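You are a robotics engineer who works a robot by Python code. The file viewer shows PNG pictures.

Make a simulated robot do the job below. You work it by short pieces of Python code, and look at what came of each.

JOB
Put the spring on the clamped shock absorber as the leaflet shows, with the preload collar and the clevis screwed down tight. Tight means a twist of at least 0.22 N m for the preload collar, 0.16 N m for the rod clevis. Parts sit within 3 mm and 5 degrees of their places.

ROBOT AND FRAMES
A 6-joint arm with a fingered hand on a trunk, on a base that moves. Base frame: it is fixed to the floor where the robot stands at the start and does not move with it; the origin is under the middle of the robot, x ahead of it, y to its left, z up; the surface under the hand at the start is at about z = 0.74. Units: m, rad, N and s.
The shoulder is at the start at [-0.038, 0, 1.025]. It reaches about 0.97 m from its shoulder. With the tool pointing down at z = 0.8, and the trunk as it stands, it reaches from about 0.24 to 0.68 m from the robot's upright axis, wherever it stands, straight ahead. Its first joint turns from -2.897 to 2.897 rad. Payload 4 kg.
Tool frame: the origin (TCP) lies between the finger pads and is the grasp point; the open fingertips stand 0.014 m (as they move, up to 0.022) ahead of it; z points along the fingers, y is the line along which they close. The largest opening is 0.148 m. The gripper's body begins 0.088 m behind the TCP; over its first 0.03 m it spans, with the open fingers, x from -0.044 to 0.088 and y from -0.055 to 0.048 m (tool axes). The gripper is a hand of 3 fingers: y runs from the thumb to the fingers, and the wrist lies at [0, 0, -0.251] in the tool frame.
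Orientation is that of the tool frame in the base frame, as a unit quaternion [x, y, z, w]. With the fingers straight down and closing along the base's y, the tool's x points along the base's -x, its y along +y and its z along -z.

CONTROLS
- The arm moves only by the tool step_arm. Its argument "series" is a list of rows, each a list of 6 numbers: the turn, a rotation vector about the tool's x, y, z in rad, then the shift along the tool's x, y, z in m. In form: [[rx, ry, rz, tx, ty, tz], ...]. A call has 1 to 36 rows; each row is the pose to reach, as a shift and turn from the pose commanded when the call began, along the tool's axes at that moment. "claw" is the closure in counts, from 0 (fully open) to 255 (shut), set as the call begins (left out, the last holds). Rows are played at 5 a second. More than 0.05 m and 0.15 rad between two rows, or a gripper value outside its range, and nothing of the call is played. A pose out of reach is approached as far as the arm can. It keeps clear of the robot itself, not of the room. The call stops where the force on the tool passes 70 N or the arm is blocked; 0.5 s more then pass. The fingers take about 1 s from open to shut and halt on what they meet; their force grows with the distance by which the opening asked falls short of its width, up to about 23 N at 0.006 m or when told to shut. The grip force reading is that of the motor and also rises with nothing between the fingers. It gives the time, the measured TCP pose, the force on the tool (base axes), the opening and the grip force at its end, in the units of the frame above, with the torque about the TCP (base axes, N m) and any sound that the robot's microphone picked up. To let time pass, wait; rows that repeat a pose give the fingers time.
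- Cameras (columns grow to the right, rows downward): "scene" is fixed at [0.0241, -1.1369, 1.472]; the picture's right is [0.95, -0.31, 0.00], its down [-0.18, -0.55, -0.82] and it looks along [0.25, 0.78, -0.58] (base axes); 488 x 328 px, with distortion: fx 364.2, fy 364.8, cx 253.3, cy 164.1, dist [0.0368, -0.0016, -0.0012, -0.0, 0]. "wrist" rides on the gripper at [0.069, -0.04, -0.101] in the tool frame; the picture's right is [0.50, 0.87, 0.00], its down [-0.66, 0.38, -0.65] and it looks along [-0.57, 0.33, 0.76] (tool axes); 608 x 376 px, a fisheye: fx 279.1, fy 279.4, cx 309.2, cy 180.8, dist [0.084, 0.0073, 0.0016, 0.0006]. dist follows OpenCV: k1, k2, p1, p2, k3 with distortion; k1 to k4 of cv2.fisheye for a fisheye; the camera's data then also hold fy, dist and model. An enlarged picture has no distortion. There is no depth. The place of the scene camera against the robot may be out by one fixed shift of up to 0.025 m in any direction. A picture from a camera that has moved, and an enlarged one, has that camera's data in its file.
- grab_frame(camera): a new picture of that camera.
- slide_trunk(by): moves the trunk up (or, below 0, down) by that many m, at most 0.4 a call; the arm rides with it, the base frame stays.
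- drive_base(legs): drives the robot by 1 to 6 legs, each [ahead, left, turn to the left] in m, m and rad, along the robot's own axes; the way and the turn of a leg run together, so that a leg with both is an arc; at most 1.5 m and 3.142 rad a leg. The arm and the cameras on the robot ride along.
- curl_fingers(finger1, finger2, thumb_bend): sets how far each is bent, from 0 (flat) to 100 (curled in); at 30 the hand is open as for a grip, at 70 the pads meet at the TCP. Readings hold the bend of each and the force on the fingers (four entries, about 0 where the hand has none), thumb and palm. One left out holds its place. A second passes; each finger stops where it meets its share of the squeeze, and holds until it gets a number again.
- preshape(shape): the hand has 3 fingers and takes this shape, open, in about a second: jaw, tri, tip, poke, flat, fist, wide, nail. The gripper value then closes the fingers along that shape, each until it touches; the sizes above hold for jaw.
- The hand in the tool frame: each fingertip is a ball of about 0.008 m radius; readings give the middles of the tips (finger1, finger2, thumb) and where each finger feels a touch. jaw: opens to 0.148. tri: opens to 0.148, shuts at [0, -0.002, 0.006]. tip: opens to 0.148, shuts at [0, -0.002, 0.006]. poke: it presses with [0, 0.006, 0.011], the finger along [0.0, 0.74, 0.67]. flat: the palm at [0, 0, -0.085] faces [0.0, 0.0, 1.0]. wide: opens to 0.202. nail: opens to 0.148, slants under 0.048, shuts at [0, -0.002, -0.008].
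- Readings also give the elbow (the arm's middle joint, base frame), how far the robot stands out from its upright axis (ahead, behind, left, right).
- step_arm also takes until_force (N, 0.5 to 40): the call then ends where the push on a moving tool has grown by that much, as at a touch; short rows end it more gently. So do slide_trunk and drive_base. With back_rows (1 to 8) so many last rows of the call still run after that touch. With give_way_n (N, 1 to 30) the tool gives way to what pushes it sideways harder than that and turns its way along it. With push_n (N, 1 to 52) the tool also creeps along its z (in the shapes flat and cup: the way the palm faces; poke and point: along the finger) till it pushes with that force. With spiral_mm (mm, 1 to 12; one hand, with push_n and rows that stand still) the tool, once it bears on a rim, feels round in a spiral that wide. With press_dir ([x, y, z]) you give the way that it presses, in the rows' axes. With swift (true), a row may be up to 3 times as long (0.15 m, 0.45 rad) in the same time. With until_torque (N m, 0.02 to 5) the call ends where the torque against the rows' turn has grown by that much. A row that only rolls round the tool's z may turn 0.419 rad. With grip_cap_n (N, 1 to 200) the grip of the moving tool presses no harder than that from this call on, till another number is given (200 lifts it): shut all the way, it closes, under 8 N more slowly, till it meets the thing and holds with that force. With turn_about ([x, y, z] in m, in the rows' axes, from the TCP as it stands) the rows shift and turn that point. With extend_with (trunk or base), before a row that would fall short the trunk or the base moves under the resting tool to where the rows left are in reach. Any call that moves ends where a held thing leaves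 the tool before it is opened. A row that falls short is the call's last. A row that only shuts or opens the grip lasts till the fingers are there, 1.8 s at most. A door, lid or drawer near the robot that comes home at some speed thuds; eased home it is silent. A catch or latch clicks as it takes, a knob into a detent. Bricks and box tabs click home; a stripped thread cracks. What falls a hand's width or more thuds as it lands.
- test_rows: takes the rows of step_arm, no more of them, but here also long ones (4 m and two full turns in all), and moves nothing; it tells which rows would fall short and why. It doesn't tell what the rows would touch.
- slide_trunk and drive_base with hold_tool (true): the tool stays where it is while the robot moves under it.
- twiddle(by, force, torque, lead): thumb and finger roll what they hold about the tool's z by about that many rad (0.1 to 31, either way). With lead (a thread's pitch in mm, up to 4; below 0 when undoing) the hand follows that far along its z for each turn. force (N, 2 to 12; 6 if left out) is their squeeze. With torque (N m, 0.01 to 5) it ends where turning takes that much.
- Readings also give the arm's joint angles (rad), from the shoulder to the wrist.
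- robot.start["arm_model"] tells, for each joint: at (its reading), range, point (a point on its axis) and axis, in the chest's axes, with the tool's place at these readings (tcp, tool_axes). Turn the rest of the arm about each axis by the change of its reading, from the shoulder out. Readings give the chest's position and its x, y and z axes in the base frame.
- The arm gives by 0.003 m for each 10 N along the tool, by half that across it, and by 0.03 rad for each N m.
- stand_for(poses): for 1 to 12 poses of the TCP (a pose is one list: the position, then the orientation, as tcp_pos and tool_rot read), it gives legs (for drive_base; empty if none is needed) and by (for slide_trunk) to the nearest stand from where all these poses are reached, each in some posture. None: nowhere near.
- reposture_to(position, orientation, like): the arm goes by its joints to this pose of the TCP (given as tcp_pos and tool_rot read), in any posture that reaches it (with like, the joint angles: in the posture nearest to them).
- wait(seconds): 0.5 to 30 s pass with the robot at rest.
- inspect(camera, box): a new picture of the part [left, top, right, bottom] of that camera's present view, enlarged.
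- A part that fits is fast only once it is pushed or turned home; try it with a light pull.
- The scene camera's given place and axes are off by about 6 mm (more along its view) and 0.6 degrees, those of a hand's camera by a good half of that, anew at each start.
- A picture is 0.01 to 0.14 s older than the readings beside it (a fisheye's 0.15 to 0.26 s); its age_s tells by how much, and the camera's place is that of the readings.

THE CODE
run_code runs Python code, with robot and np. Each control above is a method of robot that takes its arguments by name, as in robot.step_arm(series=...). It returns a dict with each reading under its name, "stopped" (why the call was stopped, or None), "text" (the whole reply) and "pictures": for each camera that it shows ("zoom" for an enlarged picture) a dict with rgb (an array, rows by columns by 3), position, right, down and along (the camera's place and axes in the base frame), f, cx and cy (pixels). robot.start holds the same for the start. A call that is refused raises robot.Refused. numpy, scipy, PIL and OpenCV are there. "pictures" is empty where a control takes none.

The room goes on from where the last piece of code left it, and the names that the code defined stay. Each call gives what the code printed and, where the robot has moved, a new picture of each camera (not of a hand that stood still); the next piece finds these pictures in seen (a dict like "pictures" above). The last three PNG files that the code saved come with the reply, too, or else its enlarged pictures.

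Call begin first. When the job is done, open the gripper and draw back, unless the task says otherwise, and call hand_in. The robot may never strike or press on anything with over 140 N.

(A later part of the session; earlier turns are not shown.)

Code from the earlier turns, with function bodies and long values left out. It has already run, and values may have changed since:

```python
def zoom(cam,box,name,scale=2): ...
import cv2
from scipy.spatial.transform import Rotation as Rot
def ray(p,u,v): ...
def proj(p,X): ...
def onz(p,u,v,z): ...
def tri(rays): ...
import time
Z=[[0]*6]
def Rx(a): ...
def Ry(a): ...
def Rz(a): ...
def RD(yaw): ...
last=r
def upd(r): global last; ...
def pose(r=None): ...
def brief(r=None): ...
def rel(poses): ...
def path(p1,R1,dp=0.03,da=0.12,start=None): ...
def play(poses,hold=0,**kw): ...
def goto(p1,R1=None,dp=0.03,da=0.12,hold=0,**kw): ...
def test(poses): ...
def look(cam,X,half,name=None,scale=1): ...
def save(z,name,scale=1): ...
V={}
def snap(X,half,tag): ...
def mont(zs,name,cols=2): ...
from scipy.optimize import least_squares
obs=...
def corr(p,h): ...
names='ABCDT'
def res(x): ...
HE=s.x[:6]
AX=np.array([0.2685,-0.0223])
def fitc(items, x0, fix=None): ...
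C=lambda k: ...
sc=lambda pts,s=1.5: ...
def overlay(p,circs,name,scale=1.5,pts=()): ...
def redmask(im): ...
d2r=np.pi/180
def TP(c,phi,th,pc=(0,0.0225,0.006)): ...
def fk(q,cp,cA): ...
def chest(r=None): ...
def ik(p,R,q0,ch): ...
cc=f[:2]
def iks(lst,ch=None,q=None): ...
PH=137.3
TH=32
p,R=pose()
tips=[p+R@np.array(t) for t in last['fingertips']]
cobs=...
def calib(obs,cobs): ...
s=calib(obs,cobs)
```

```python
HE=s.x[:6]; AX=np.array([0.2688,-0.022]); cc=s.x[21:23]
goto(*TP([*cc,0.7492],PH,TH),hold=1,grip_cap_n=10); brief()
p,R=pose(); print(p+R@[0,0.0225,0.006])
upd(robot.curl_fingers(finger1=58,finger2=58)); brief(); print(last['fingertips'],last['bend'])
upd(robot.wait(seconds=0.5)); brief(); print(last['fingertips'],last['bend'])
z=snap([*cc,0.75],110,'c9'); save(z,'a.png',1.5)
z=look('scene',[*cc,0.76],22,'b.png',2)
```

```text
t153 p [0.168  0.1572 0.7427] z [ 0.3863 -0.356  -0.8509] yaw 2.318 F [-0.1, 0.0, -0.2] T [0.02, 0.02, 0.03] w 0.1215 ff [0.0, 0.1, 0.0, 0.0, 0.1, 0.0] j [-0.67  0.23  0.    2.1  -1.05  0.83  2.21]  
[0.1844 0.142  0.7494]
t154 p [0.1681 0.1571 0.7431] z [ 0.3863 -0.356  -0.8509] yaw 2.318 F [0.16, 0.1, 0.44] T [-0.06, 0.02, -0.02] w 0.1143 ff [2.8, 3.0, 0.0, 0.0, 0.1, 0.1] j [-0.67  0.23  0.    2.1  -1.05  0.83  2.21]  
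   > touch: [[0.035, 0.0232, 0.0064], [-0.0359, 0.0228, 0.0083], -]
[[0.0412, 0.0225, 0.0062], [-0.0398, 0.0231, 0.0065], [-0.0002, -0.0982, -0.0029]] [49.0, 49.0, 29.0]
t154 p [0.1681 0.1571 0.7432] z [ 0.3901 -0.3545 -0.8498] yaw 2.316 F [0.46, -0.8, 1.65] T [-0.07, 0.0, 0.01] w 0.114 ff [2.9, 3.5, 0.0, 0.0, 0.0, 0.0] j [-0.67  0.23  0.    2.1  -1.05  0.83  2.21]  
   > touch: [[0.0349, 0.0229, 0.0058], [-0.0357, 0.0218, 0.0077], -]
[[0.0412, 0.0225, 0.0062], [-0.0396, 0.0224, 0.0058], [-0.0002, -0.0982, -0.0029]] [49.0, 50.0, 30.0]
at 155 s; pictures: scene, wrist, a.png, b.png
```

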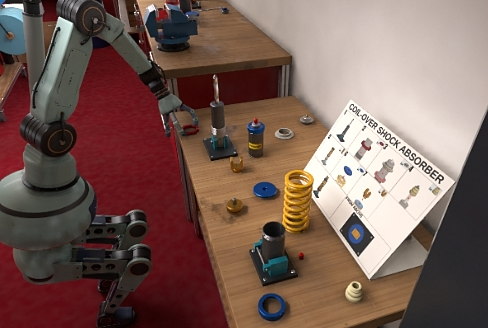

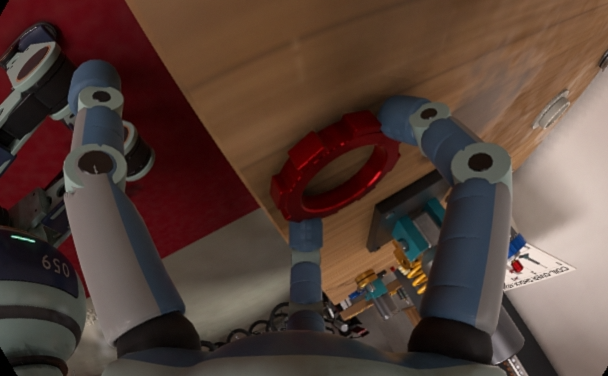

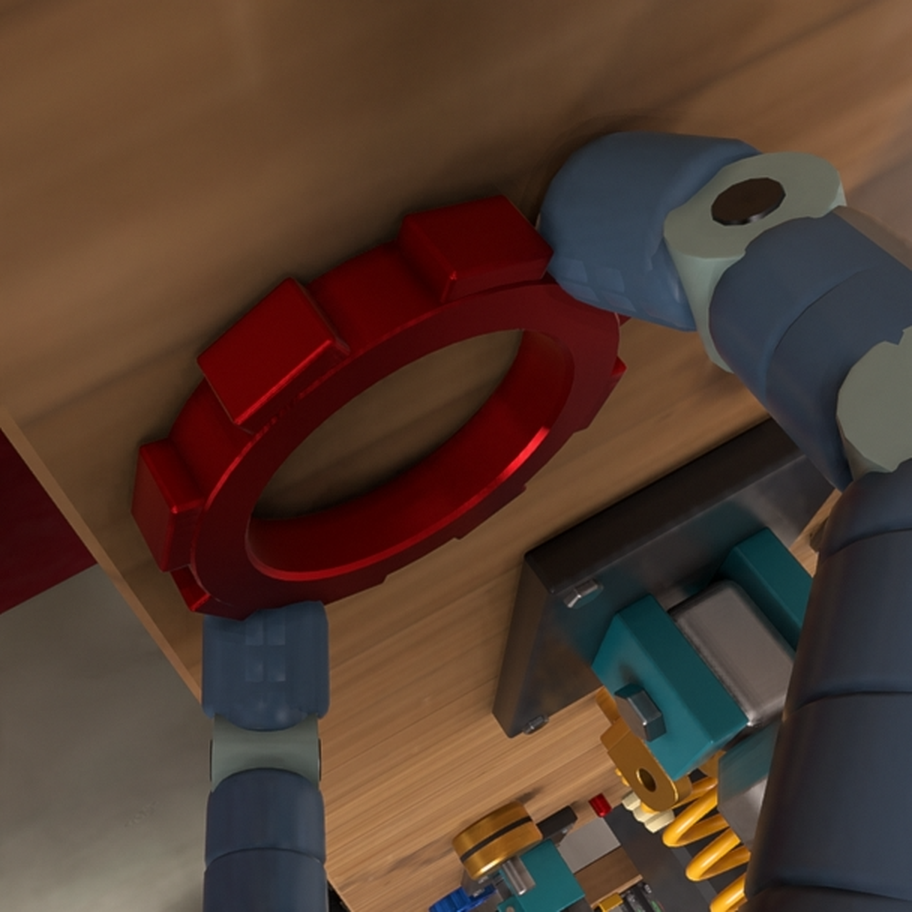

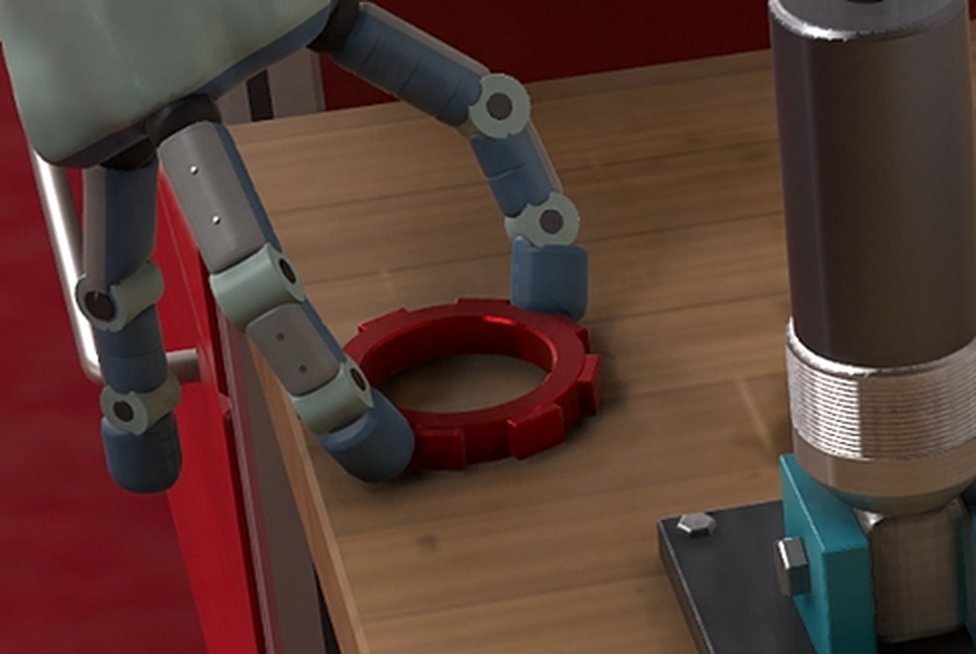

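```python
upd(robot.curl_fingers(finger1=68,finger2=68)); brief(); print(last['fingertips'],last['bend'])
upd(robot.wait(seconds=0.5)); brief()
goto(*TP([*cc,0.76],PH,TH),dp=0.003); brief(); print(last['fingertips'],last['bend'])
z=snap([*cc,0.76],110,'c10'); save(z,'a.png',1.5)
z=look('scene',[*cc,0.76],22,'b.png',2)
```

```text
t156 p [0.1681 0.1581 0.7437] z [ 0.3901 -0.3545 -0.8498] yaw 2.316 F [0.07, -0.04, 3.46] T [-0.06, -0.05, -0.01] w 0.114 ff [2.7, 4.3, 0.0, 0.0, 0.0, 0.1] j [-0.67  0.23  0.    2.1  -1.05  0.83  2.22]  
   > touch: [[0.0347, 0.023, 0.0069], [-0.0374, 0.0214, 0.0111], -]
[[0.0407, 0.0232, 0.0072], [-0.0401, 0.0231, 0.0066], [-0.0002, -0.0982, -0.0029]] [49.0, 49.0, 30.0]
t156 p [0.1681 0.1581 0.7437] z [ 0.3906 -0.356  -0.8489] yaw 2.316 F [-0.41, 0.4, 4.0] T [-0.1, -0.05, -0.03] w 0.114 ff [2.7, 4.3, 0.0, 0.0, 0.0, 0.0] j [-0.67  0.23  0.    2.1  -1.05  0.83  2.22]  
   > touch: [[0.0349, 0.0233, 0.0075], [-0.0371, 0.0213, 0.0096], -]
t157 p [0.1679 0.1575 0.7531] z [ 0.386  -0.3617 -0.8486] yaw 2.315 F [0.0, 0.0, -0.5] T [0.02, 0.01, 0.01] w 0.113 ff [2.7, 2.9, 0.0, 0.0, 0.0, 0.1] j [-0.68  0.21  0.    2.1  -1.02  0.85  2.18]  
   > touch: [[0.0343, 0.0221, 0.008], [-0.0342, 0.0215, 0.008], -]
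[[0.0414, 0.0224, 0.0086], [-0.04, 0.0212, 0.0078], [-0.0002, -0.0982, -0.0029]] [49.0, 50.0, 30.0]
at 158 s; pictures: scene, wrist, a.png, b.png
```

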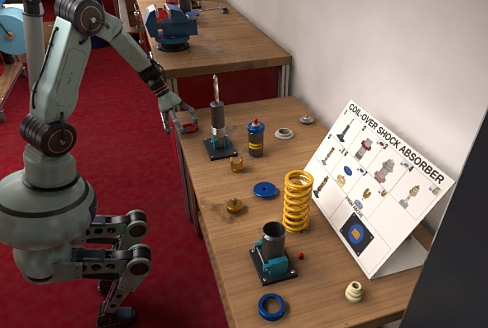

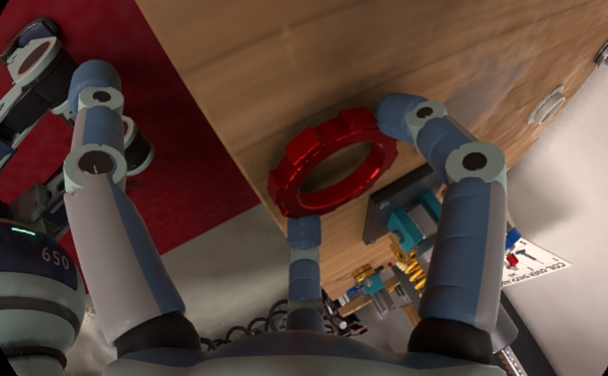

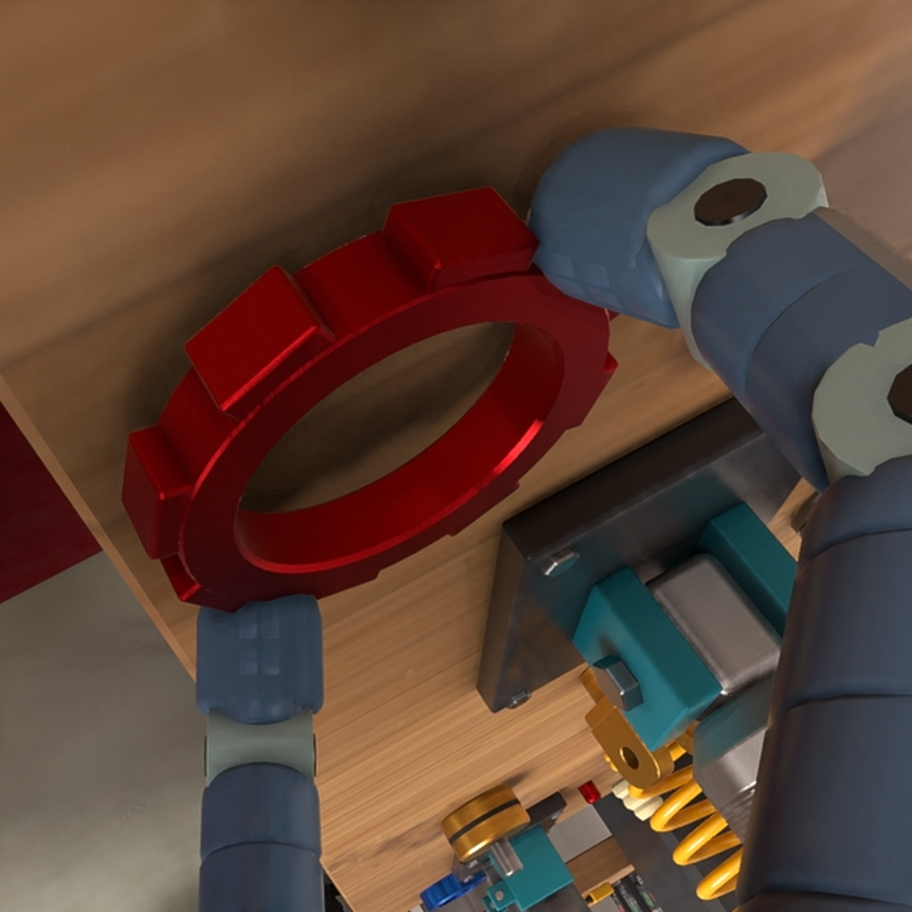

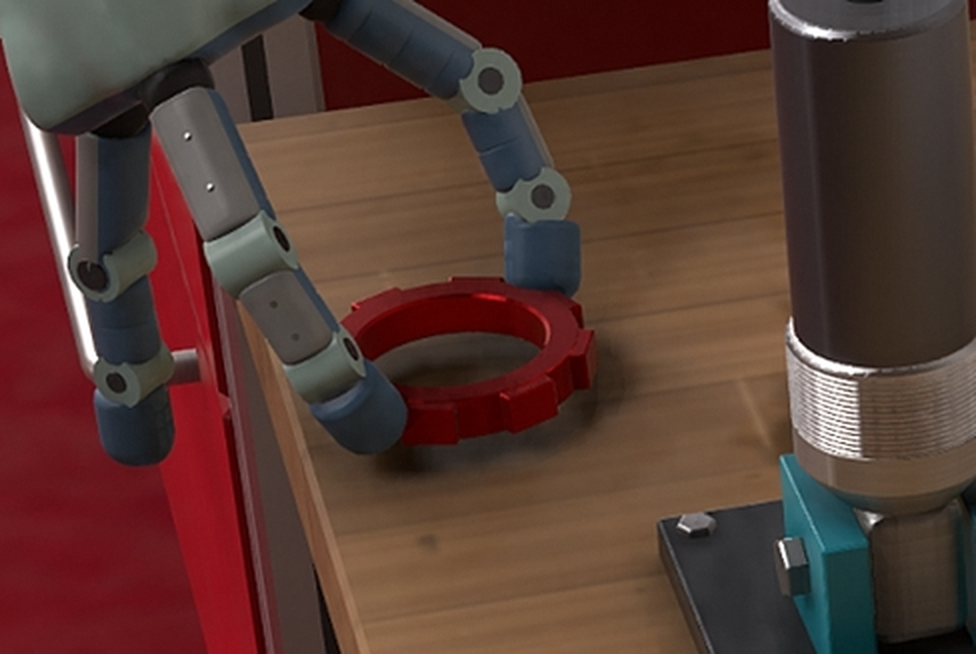

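```python
upd(robot.step_arm(series=Z*2,grip_cap_n=20)); brief()
upd(robot.curl_fingers(finger1=68,finger2=68)); brief(); print(last['fingertips'],last['bend'])
upd(robot.wait(seconds=3)); brief();print(last['fingertips'],last['bend'])
z=snap([*cc,0.76],110,'c10'); save(z,'a.png',1.5)
z=look('scene',[*cc,0.76],22,'b.png',2)
```

```text
t158 p [0.1679 0.1576 0.7529] z [ 0.386  -0.3617 -0.8486] yaw 2.315 F [-0.07, 0.02, -0.54] T [0.03, 0.04, 0.01] w 0.113 ff [2.7, 2.9, 0.1, 0.0, 0.1, 0.0] j [-0.68  0.21  0.    2.1  -1.02  0.85  2.18]  
   > touch: [[0.035, 0.0222, 0.008], [-0.0336, 0.0214, 0.0085], -]
t159 p [0.1679 0.1576 0.7529] z [ 0.386  -0.3617 -0.8486] yaw 2.315 F [0.01, -0.18, -0.78] T [0.01, 0.02, 0.0] w 0.1108 ff [6.1, 6.1, 0.0, 0.0, 0.0, 0.0] j [-0.68  0.21  0.    2.1  -1.02  0.85  2.18]  
   > touch: [[0.0338, 0.0192, 0.0077], [-0.0337, 0.0178, 0.0084], -]
[[0.0402, 0.0191, 0.0078], [-0.0392, 0.0173, 0.0085], [-0.0004, -0.1, -0.0032]] [50.0, 50.0, 30.0]
t162 p [0.1679 0.1576 0.7529] z [ 0.386  -0.3617 -0.8486] yaw 2.315 F [-0.01, 0.07, -0.75] T [0.03, -0.01, 0.01] w 0.1108 ff [6.1, 6.2, 0.1, 0.0, 0.1, 0.0] j [-0.68  0.21  0.    2.1  -1.02  0.85  2.18]  
   > touch: [[0.0338, 0.0191, 0.0077], [-0.0338, 0.0176, 0.0088], -]
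[[0.0402, 0.0191, 0.0078], [-0.0392, 0.0173, 0.0085], [-0.0004, -0.1, -0.0032]] [50.0, 50.0, 30.0]
at 163 s; pictures: scene, wrist, a.png, b.png
```

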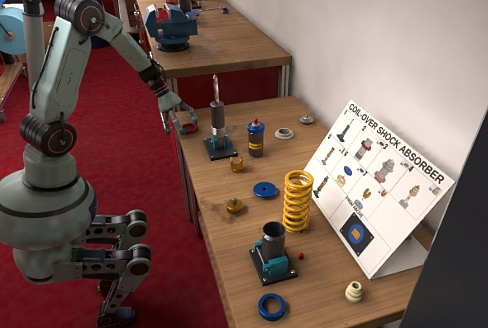

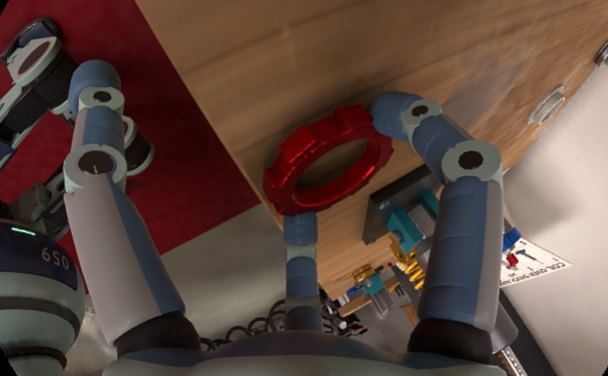

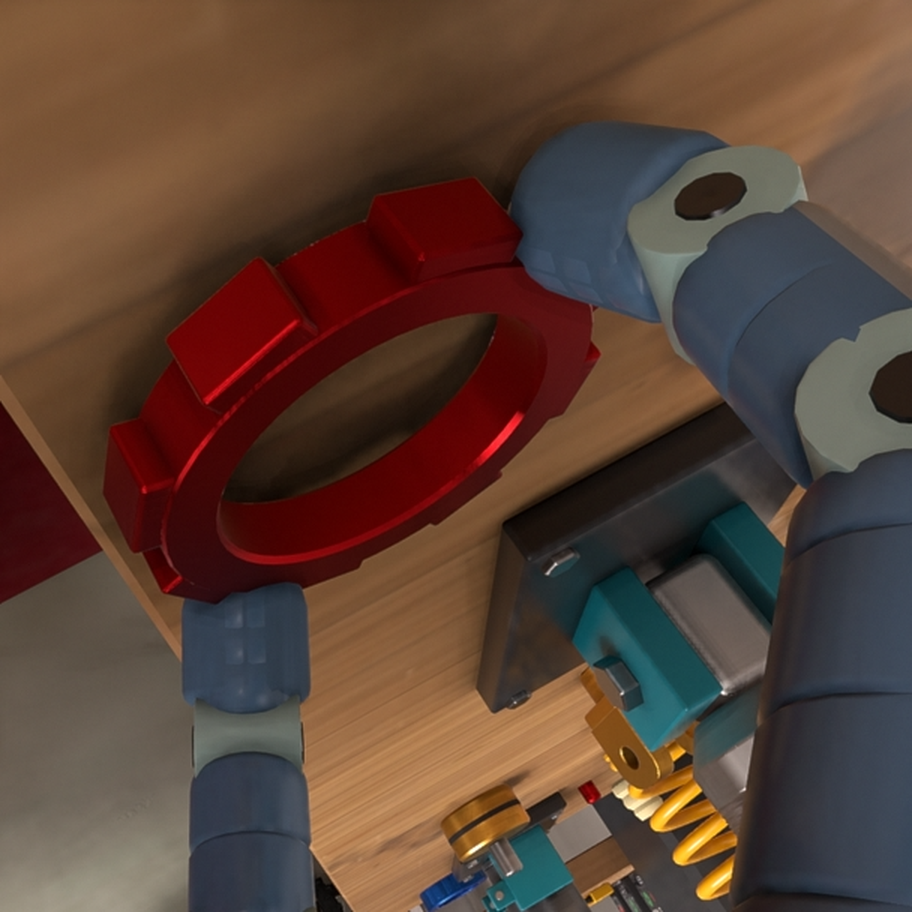

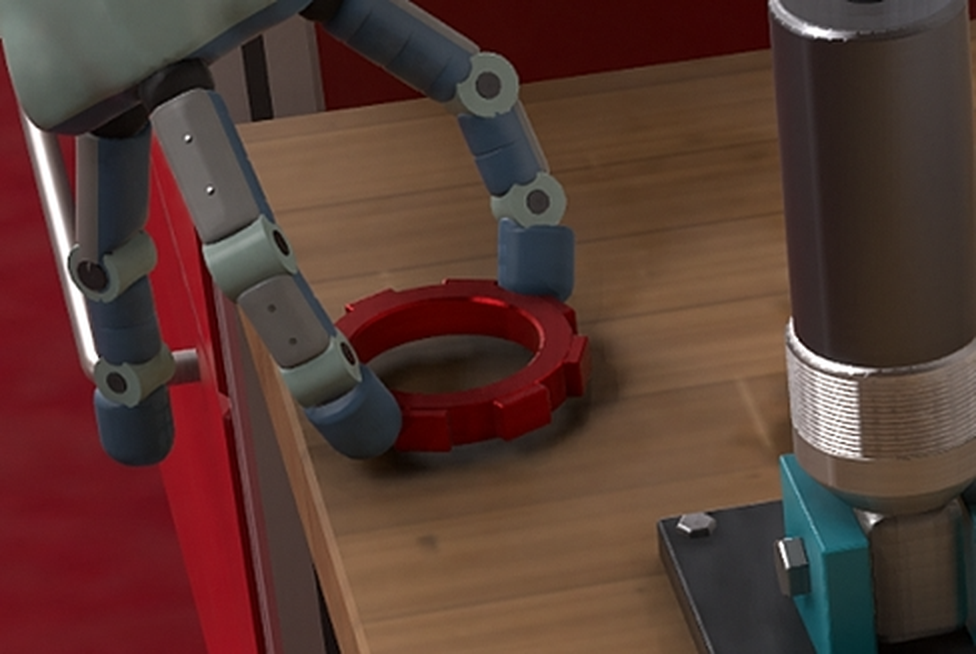

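```python
def tube(ri,ro,z0,z1,n=40,ro1=None):
    ro1=ro if ro1 is None else ro1
    if ri==0:
        a=np.linspace(0,2*np.pi,n,endpoint=False)
        return [np.r_[np.c_[ro*np.cos(a),ro*np.sin(a),z0+0*a],np.c_[ro1*np.cos(a),ro1*np.sin(a),z1+0*a]]]
    out=[]
    for i in range(n):
        out.append(np.array([[r*np.cos(a),r*np.sin(a),z] for a in (2*np.pi*(i-0.1)/n,2*np.pi*(i+1.1)/n) for r,z in ((ri,z0),(ro,z0),(ri,z1),(ro1,z1))]))
    return out
def box(x0,x1,y0,y1,z0,z1): return np.array([[x,y,z] for x in (x0,x1) for y in (y0,y1) for z in (z0,z1)])
def collar_model(d):
    ri,ro,H,rl,wl=d
    return tube(ri,ro,-H/2,H/2)+[box(ro-0.003,rl,-wl/2,wl/2,-H/2+0.0003,H/2-0.0003)@Rz(k*np.pi/4).T for k in range(8)]
def render(p,pieces,c,R,ss=2):
    H,W=p['rgb'].shape[:2]; im=np.zeros((H*ss,W*ss),np.uint8)
    allp=np.concatenate(pieces); uv=(proj(p,allp@R.T+c)+0.5)*ss-0.5; k=0
    for pc in pieces:
        h=cv2.convexHull(np.round(uv[k:k+len(pc)]*16).astype(np.int32)); k+=len(pc)
        cv2.fillConvexPoly(im,h,255,cv2.LINE_8,4)
    return cv2.resize(im,(W,H),interpolation=cv2.INTER_AREA).astype(np.float32)/255
def bluemask(im):
    im=im.astype(float); return cv2.dilate(((im[...,2]>im[...,0]*1.1)&(im[...,2]>35)).astype(np.uint8),np.ones((7,7)))>0
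def silfit(views,build,x0,steps,sig=(6,2)):
    # views: (pic,mask,ignore); build(x)->(pieces,c,R)
    x=np.array(x0,float); steps=np.array(steps,float)
    for sg in sig:
        def rs(x):
            pcs,c,R=build(x)
            return np.concatenate([cv2.GaussianBlur((render(p,pcs,c,R)-m)*(~ig),(0,0),sg)[::2,::2].ravel() for p,m,ig in views])
        for it in range(6):
            e=rs(x); J=np.stack([(rs(x+d)-rs(x-d))/2 for d in np.diag(steps)],1)
            w=1/np.sqrt(1+(e/0.35)**2)
            dx=np.linalg.solve((J*w[:,None]**2).T@J+0.05*np.eye(len(x)),-(J*w[:,None]**2).T@e)
            x=x+np.clip(dx,-12,12)*steps
            if np.abs(dx).max()<0.1: break
    return x,float((e**2).sum())
def showfit(p,pcs,c,R,name=None,scale=1):
    m=render(p,pcs,c,R)>0.5; e=m^(cv2.erode(m.astype(np.uint8),np.ones((3,3)))>0)
    im=p['rgb'].astype(np.uint8).copy(); im[e]=(0,255,0)
    if name: save(dict(rgb=im),name,scale)
    return dict(rgb=im)
def redmask(im):
    im=im.astype(float); return ((im[...,0]>25)&(im[...,1]<0.22*im[...,0]+4)&(im[...,2]<0.3*im[...,0]+5)).astype(np.float32)
def vw(k,mf=redmask): p=C(k); return p,mf(p['rgb']),bluemask(p['rgb'])
t0=time.time()
v7=vw('c7'); ig=v7[2].copy(); yy,xx=np.mgrid[:608,:608]; ig|=(yy>335+xx*0.81)
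x,e=silfit([(v7[0],v7[1],ig)],lambda x:(collar_model(x[3:]),np.r_[x[:2],0.74+x[5]/2],Rz(x[2])),[*cc,24.8*d2r,0.0238,0.0337,0.011,0.0378,0.0146],[2e-4,2e-4,.005,2e-4,2e-4,3e-4,2e-4,3e-4]);print(x,e,time.time()-t0)
CD=x[3:]; CM=collar_model(CD)
a=showfit(v7[0],CM,np.r_[x[:2],0.74+x[5]/2],Rz(x[2]))
def rv2(x): return Rot.from_rotvec([x[0],x[1],0]).as_matrix()
v=vw('c10'); ig=v[2]|((yy>240)&(xx<(yy-240)*0.62))
x,e=silfit([(v[0],v[1],ig)],lambda x:(CM,x[:3],rv2(x[3:5])@Rz(x[5])),[cc[0]-0.002,cc[1]+0.002,0.753,0,0,24.8*d2r],[2e-4]*3+[.01]*3);print(x,np.degrees(x[3:]),e,time.time()-t0)
b=showfit(v[0],CM,x[:3],rv2(x[3:5])@Rz(x[5])); mont([a,b],'a.png')
p,R=V['c10']['tcp']; hc=R.T@(x[:3]-p); hn=R.T@rv2(x[3:5])[:,2]; print(hc,hn,np.degrees(np.arctan2(hn[1],-hn[2])))
```

```text
[0.1849 0.143  0.4263 0.0258 0.0335 0.0114 0.0369 0.0141] 580.3302612304688 2.0673749446868896
[ 0.1811  0.1459  0.7519  0.0028 -0.0013  0.4256] [ 0.1579 -0.0729 24.3866] 80.20231628417969 3.0575778484344482
[0.0004 0.0145 0.0101] [-0.0086  0.5297 -0.8481] 31.988720494391586
at 163 s; pictures: a.png
```

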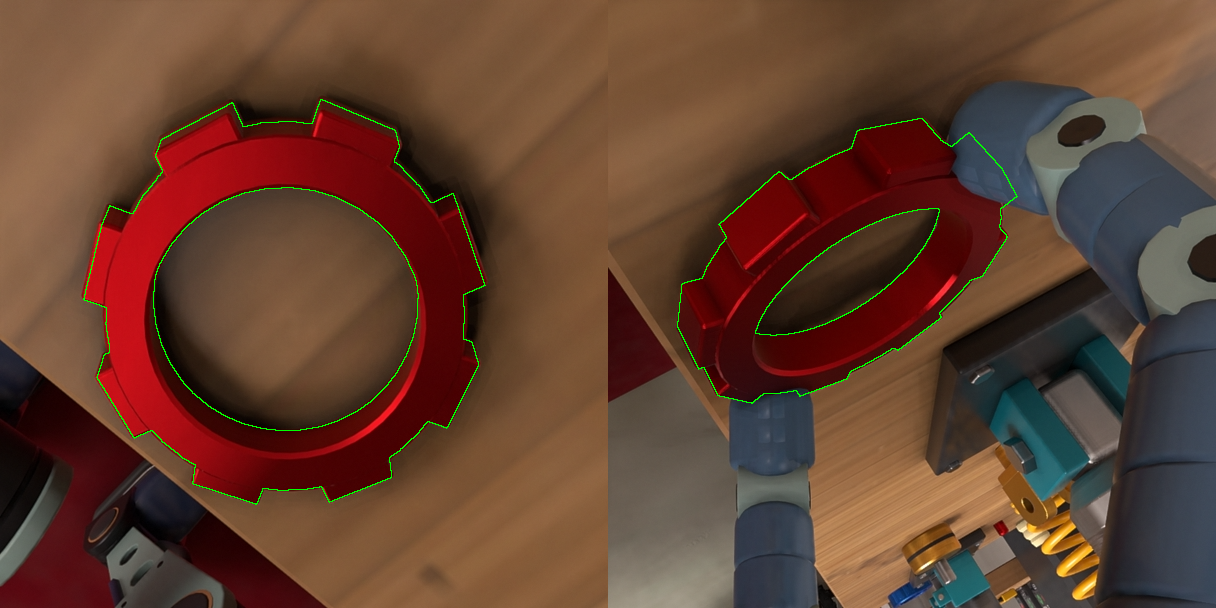

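```python
HC=hc.copy()
ps=path(*TP([0.181,0.146,1.06],PH,TH,HC),dp=0.02)
ps+=path(*TP([*AX,1.05],PH,TH,HC),dp=0.015,start=ps[-1])
print(test(ps[::3]+[ps[-1],TP([*AX,0.95],PH,TH,HC),TP([*AX,0.84],PH,TH,HC)]))
play(ps); brief(); print(last['fingertips'])
p,R=pose(); print(p+R@HC)
z=snap([*AX,1.03],110,'c11')
overlay(C('c11'),[(*AX,0.922,0.022)],'a.png',pts=[[*AX,1.025]])
z=look('scene',[*AX,1.03],35,'b.png',2)
```

```text
every row is in reach
fingertips at the last pose, as now bent (base frame): [[0.298, 0.005, 0.844], [0.243, -0.052, 0.843], [0.192, 0.048, 0.79]]
t169 p [ 0.2551 -0.0109  1.0496] z [ 0.387  -0.3613 -0.8484] yaw 2.317 F [1.3, 0.2, -0.5] T [0.05, 0.02, 0.01] w 0.1109 ff [6.0, 6.0, 0.0, 0.0, 0.0, 0.0] j [-0.24 -0.11  0.    1.54 -0.55  1.2   1.1 ]  
   > touch: [[0.0346, 0.0193, 0.0084], [-0.0336, 0.0178, 0.0069], -]
[[0.0402, 0.0191, 0.0078], [-0.0392, 0.0173, 0.0085], [-0.0004, -0.1, -0.0032]]
[ 0.2683 -0.0226  1.0487]
at 169 s; pictures: scene, wrist, a.png, b.png
```

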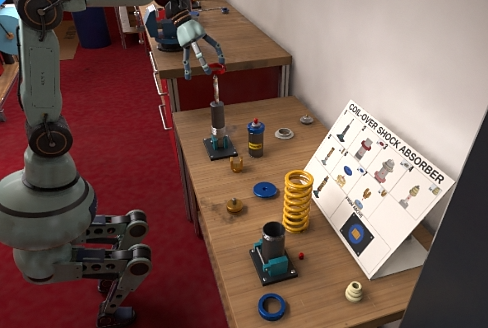

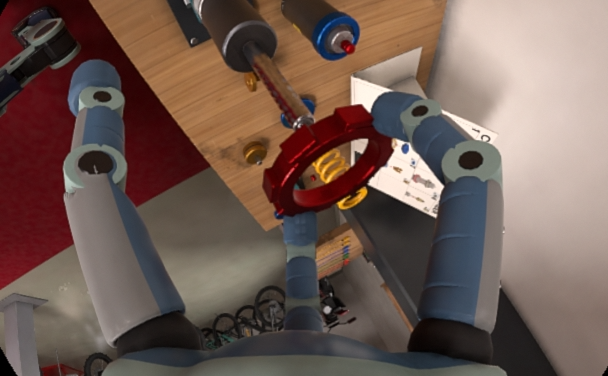

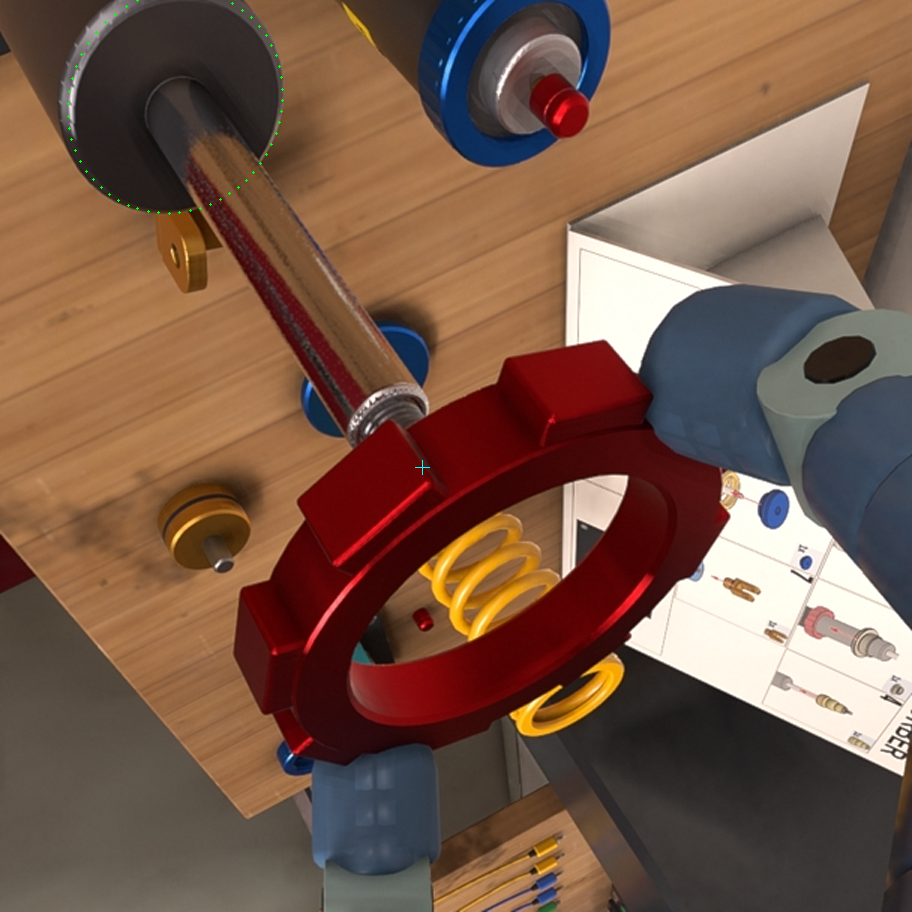

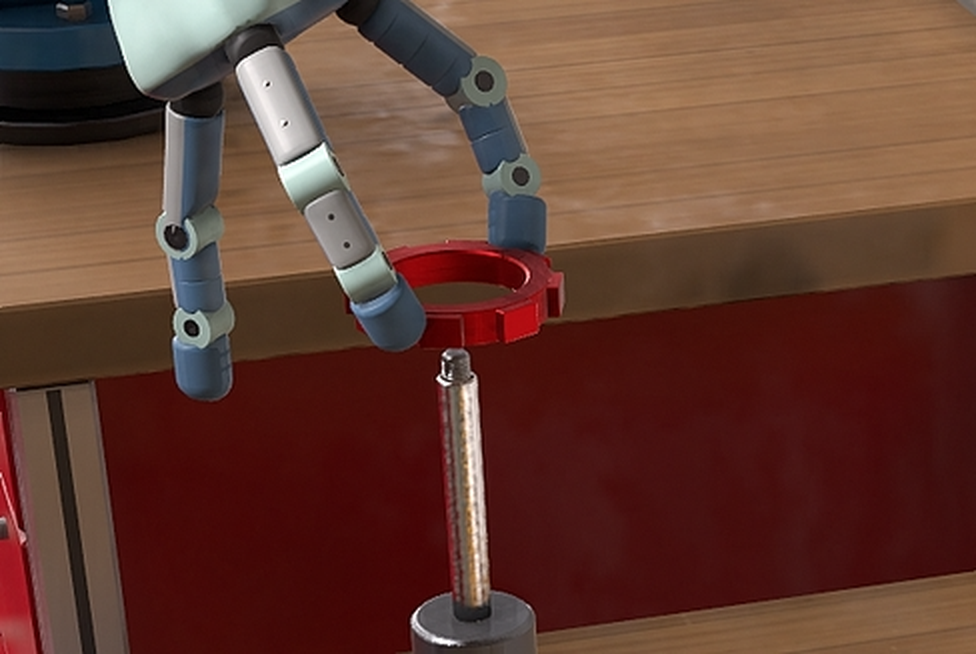

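```python
goto(*TP([*AX,0.94],PH,TH,HC),dp=0.005,until_force=3,hold=1); brief()
p,R=pose(); print(p+R@HC)
z=snap([*AX,0.93],110,'c12')
overlay(C('c12'),[(*AX,0.922,0.022)],'a.png',pts=[[*AX,1.025]])
z=look('scene',[*AX,0.98],40,'b.png',2)
```

```text
t174 p [ 0.2574 -0.0094  0.9412] z [ 0.3873 -0.3577 -0.8497] yaw 2.317 F [0.3, -0.7, -0.7] T [0.02, -0.01, 0.0] w 0.1109 ff [5.9, 6.0, 0.1, 0.0, 0.0, 0.1] j [-0.22 -0.07  0.    1.8  -0.63  0.93  1.28]  
   > touch: [[0.0337, 0.0188, 0.0078], [-0.034, 0.0178, 0.0076], -]
[ 0.2706 -0.0211  0.9402]
at 175 s; pictures: scene, wrist, a.png, b.png
```

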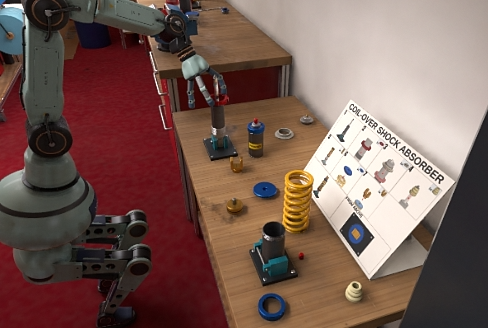

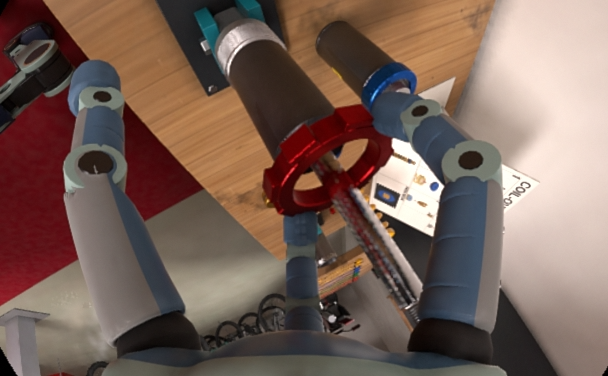

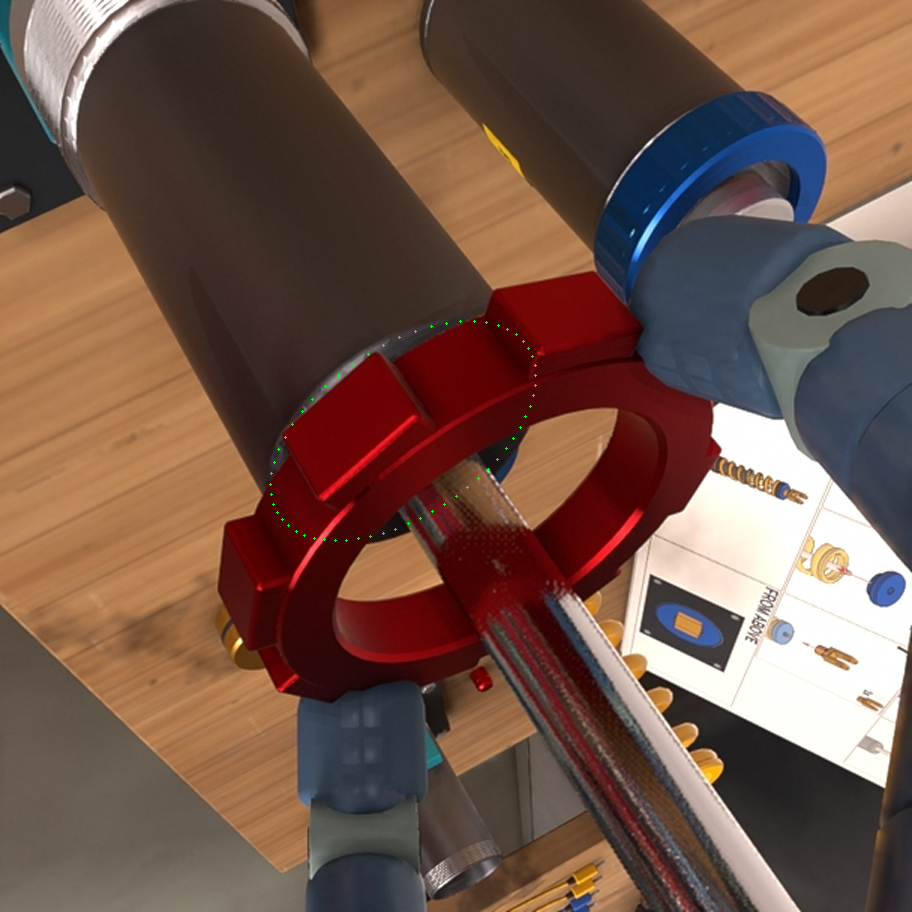

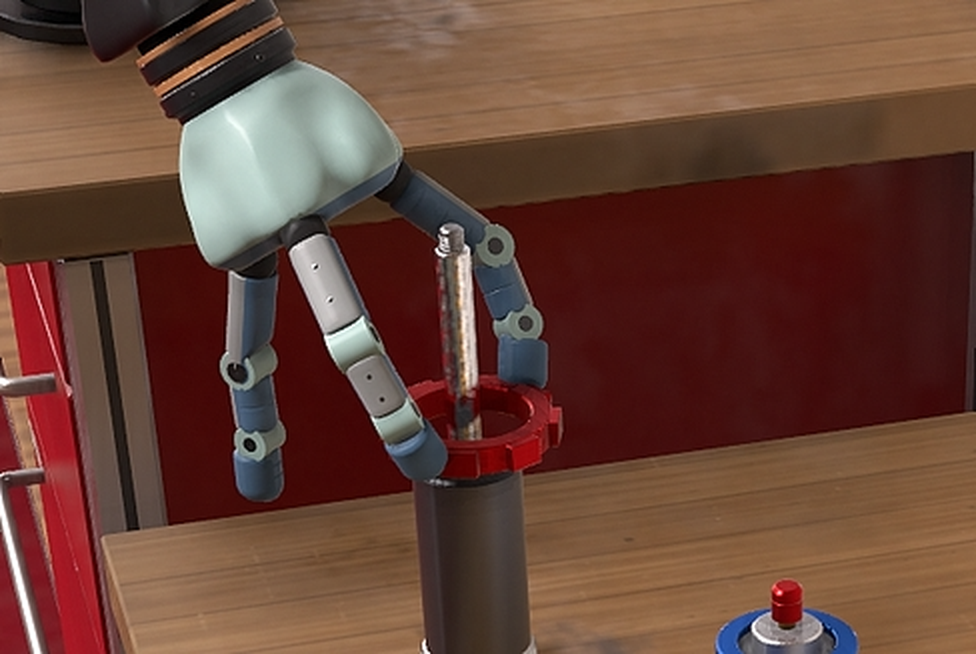

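```python
def cen(): p,R=pose(); return p+R@HC
goto(*TP([*AX,0.934],PH,TH,HC),dp=0.005,hold=1); print(cen())
for zt in [0.915,0.89,0.865,0.85,0.83]:
    r=goto(*TP([*AX,zt],PH,TH,HC),dp=0.002 if zt in(0.915,0.83) else 0.004,until_force=2.5); brief(); print(cen())
    if r['stopped']: break
z=snap([*AX,cen()[2]],110,'c13'); save(z,'a.png',1.5)
z=look('scene',[*AX,0.88],45,'b.png',2)
```

```text
[ 0.2681 -0.0233  0.9352]
t178 p [ 0.2558 -0.0067  0.9153] z [ 0.3917 -0.3633 -0.8453] yaw 2.317 F [0.6, 0.5, -0.7] T [0.0, 0.04, -0.02] w 0.1109 ff [6.1, 6.1, 0.0, 0.1, 0.0, 0.1] j [-0.23 -0.05  0.    1.86 -0.69  0.87  1.35]  
   > touch: [[0.0341, 0.0187, 0.0081], [-0.0331, 0.0183, 0.008], -]
[ 0.269  -0.0184  0.9145]
t180 p [ 0.2551 -0.0118  0.8964] z [ 0.3925 -0.3588 -0.8469] yaw 2.314 F [0.6, 0.8, -1.8] T [-0.01, 0.01, 0.03] w 0.1109 ff [6.9, 6.4, 0.1, 0.0, 0.0, 0.1] j [-0.22 -0.03  0.    1.9  -0.71  0.82  1.38] STOP: stopped in row 7: the force on the tool changed by as much as was asked; the commanded pose now lies on the row's line, as far along as the tool got
   > touch: [[0.035, 0.0191, 0.0076], [-0.0332, 0.0179, 0.0074], -]
   > stopped in row 7: the force on the tool changed by as much as was asked; the commanded pose now lies on the row's line, as far along as the tool got
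[ 0.2683 -0.0235  0.8955]
at 181 s; pictures: scene, wrist, a.png, b.png
```

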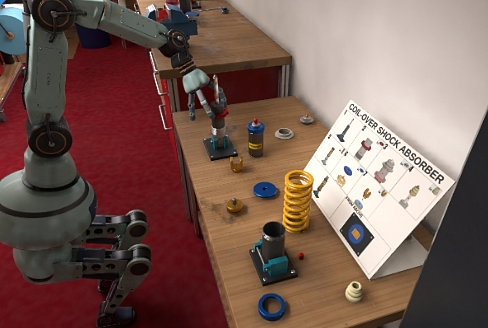

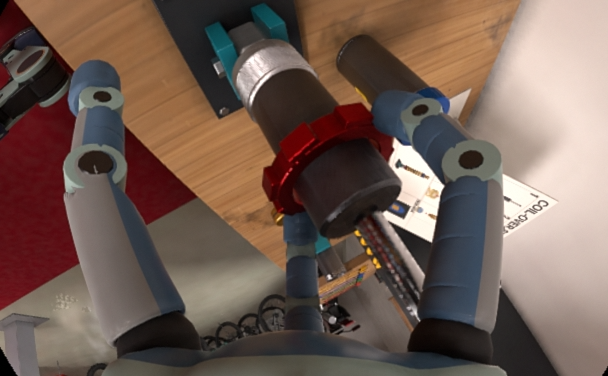

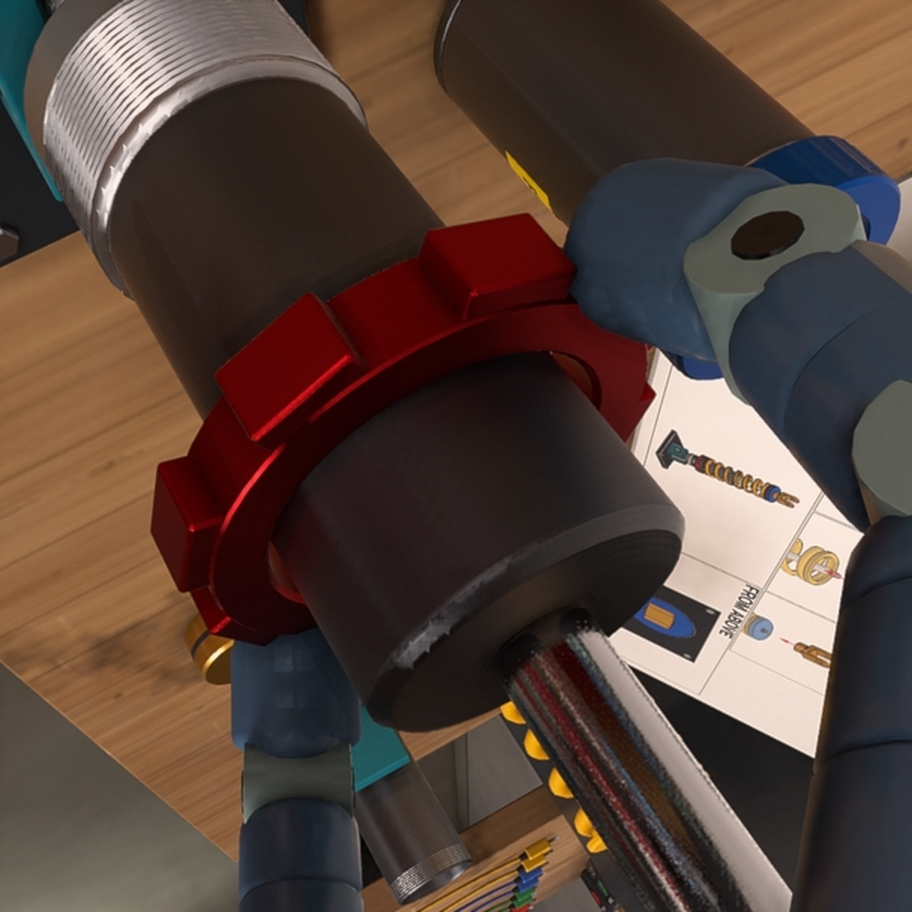

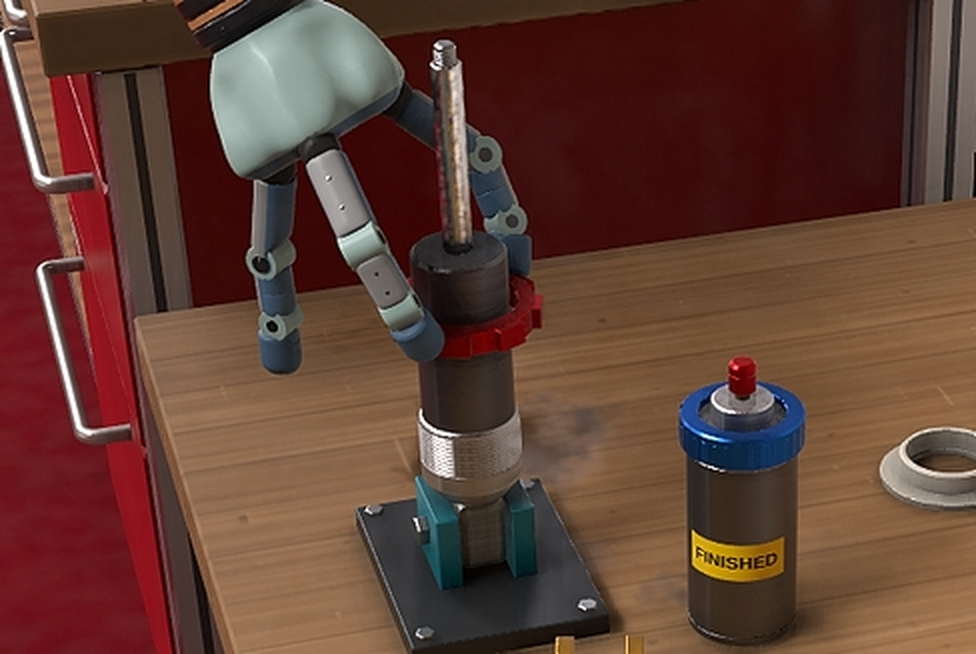

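```python
SH=tube(0,0.0228,0.835,0.924)+tube(0,0.008,0.92,1.026)
def fitcollar(k,c0,a0,tilt0=(0,0),name='a.png',above=None):
    p,m,ig=vw(k)
    # ignore the part of the shock above the collar and red things far from the prediction
    up=render(p,tube(0,0.0232,c0[2]+0.005,0.925)+tube(0,0.0085,0.92,1.027),np.r_[AX,0],np.eye(3))>0.01
    near=cv2.dilate((render(p,tube(0,0.04,-0.01,0.01),np.array(c0),np.eye(3))>0).astype(np.uint8),np.ones((21,21)))>0
    ig=ig|up|~near
    x,e=silfit([(p,m,ig)],lambda x:(CM,x[:3],rv2(x[3:5])@Rz(x[5])),[*c0,*tilt0,a0],[2e-4]*3+[.01]*3,sig=(8,4,2))
    if name: showfit(p,CM,x[:3],rv2(x[3:5])@Rz(x[5]),name)
    print('collar',x[:3],'tilt',np.degrees(x[3:5]),'lug',np.degrees(x[5])%45,'err',round(e))
    return x
x=fitcollar('c13',cen(),24.4*d2r)
p,R=V['c13']['tcp']; print(R.T@(x[:3]-p),R.T@rv2(x[3:5])[:,2])
```

```text
collar [ 0.2691 -0.0228  0.8927] tilt [ 1.0544 -0.7002] lug 24.445566487549918 err 133
[0.0013 0.013  0.0126] [-0.02    0.5346 -0.8449]
at 181 s; pictures: a.png
```

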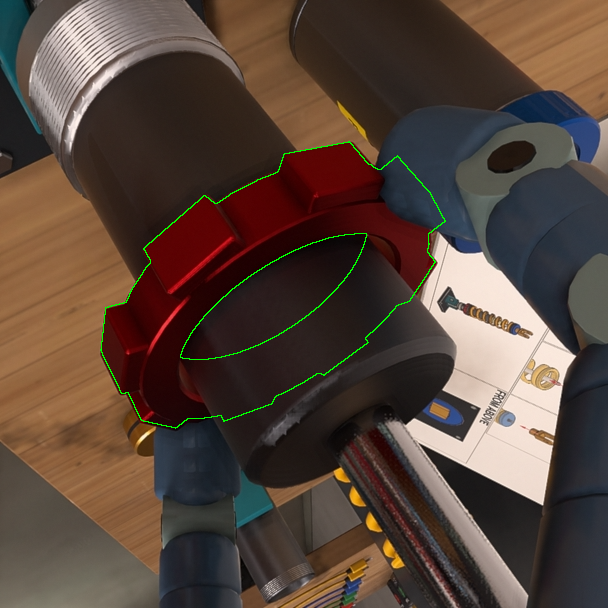

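```python
def shift(d,dp=0.003,hold=0,**kw):
    p,R=pose(); return goto(p+np.array(d),R,dp=dp,hold=hold,**kw)
r=shift([0,0.0005,0.85-cen()[2]],0.003,until_force=4); brief(); print(cen())
if not r['stopped']:
    r=shift([0,0,-0.02],0.001,until_force=3); brief(); print(cen())
z=snap([*AX,cen()[2]],110,'c14'); 
x=fitcollar('c14',cen(),24.4*d2r)
z=look('scene',[*AX,0.85],35,'b.png',2)
```

```text
t184 p [ 0.2556 -0.0121  0.849 ] z [ 0.391  -0.3592 -0.8474] yaw 2.313 F [-0.4, -0.2, -0.5] T [0.02, 0.02, -0.01] w 0.111 ff [6.5, 6.6, 0.1, 0.0, 0.0, 0.1] j [-0.21  0.03  0.    1.96 -0.8   0.72  1.5 ]  
   > touch: [[0.0356, 0.0193, 0.0081], [-0.0329, 0.0182, 0.0078], -]
[ 0.2689 -0.0238  0.8481]
t186 p [ 0.2543 -0.0105  0.8451] z [ 0.3925 -0.3588 -0.8469] yaw 2.314 F [-1.4, 1.3, -0.6] T [0.01, 0.03, 0.0] w 0.111 ff [6.9, 7.4, 0.1, 0.1, 0.1, 0.1] j [-0.21  0.03  0.    1.97 -0.8   0.72  1.51] STOP: stopped in row 6: the force on the tool changed by as much as was asked; the commanded pose now lies on the row's line, as far along as the tool got
   > touch: [[0.035, 0.0189, 0.0083], [-0.0338, 0.02, 0.0086], -]
   > stopped in row 6: the force on the tool changed by as much as was asked; the commanded pose now lies on the row's line, as far along as the tool got
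[ 0.2675 -0.0222  0.8442]
collar [ 0.2682 -0.024   0.8408] tilt [3.7303 3.4065] lug 22.377637373632826 err 267
at 186 s; pictures: scene, wrist, a.png, b.png
```

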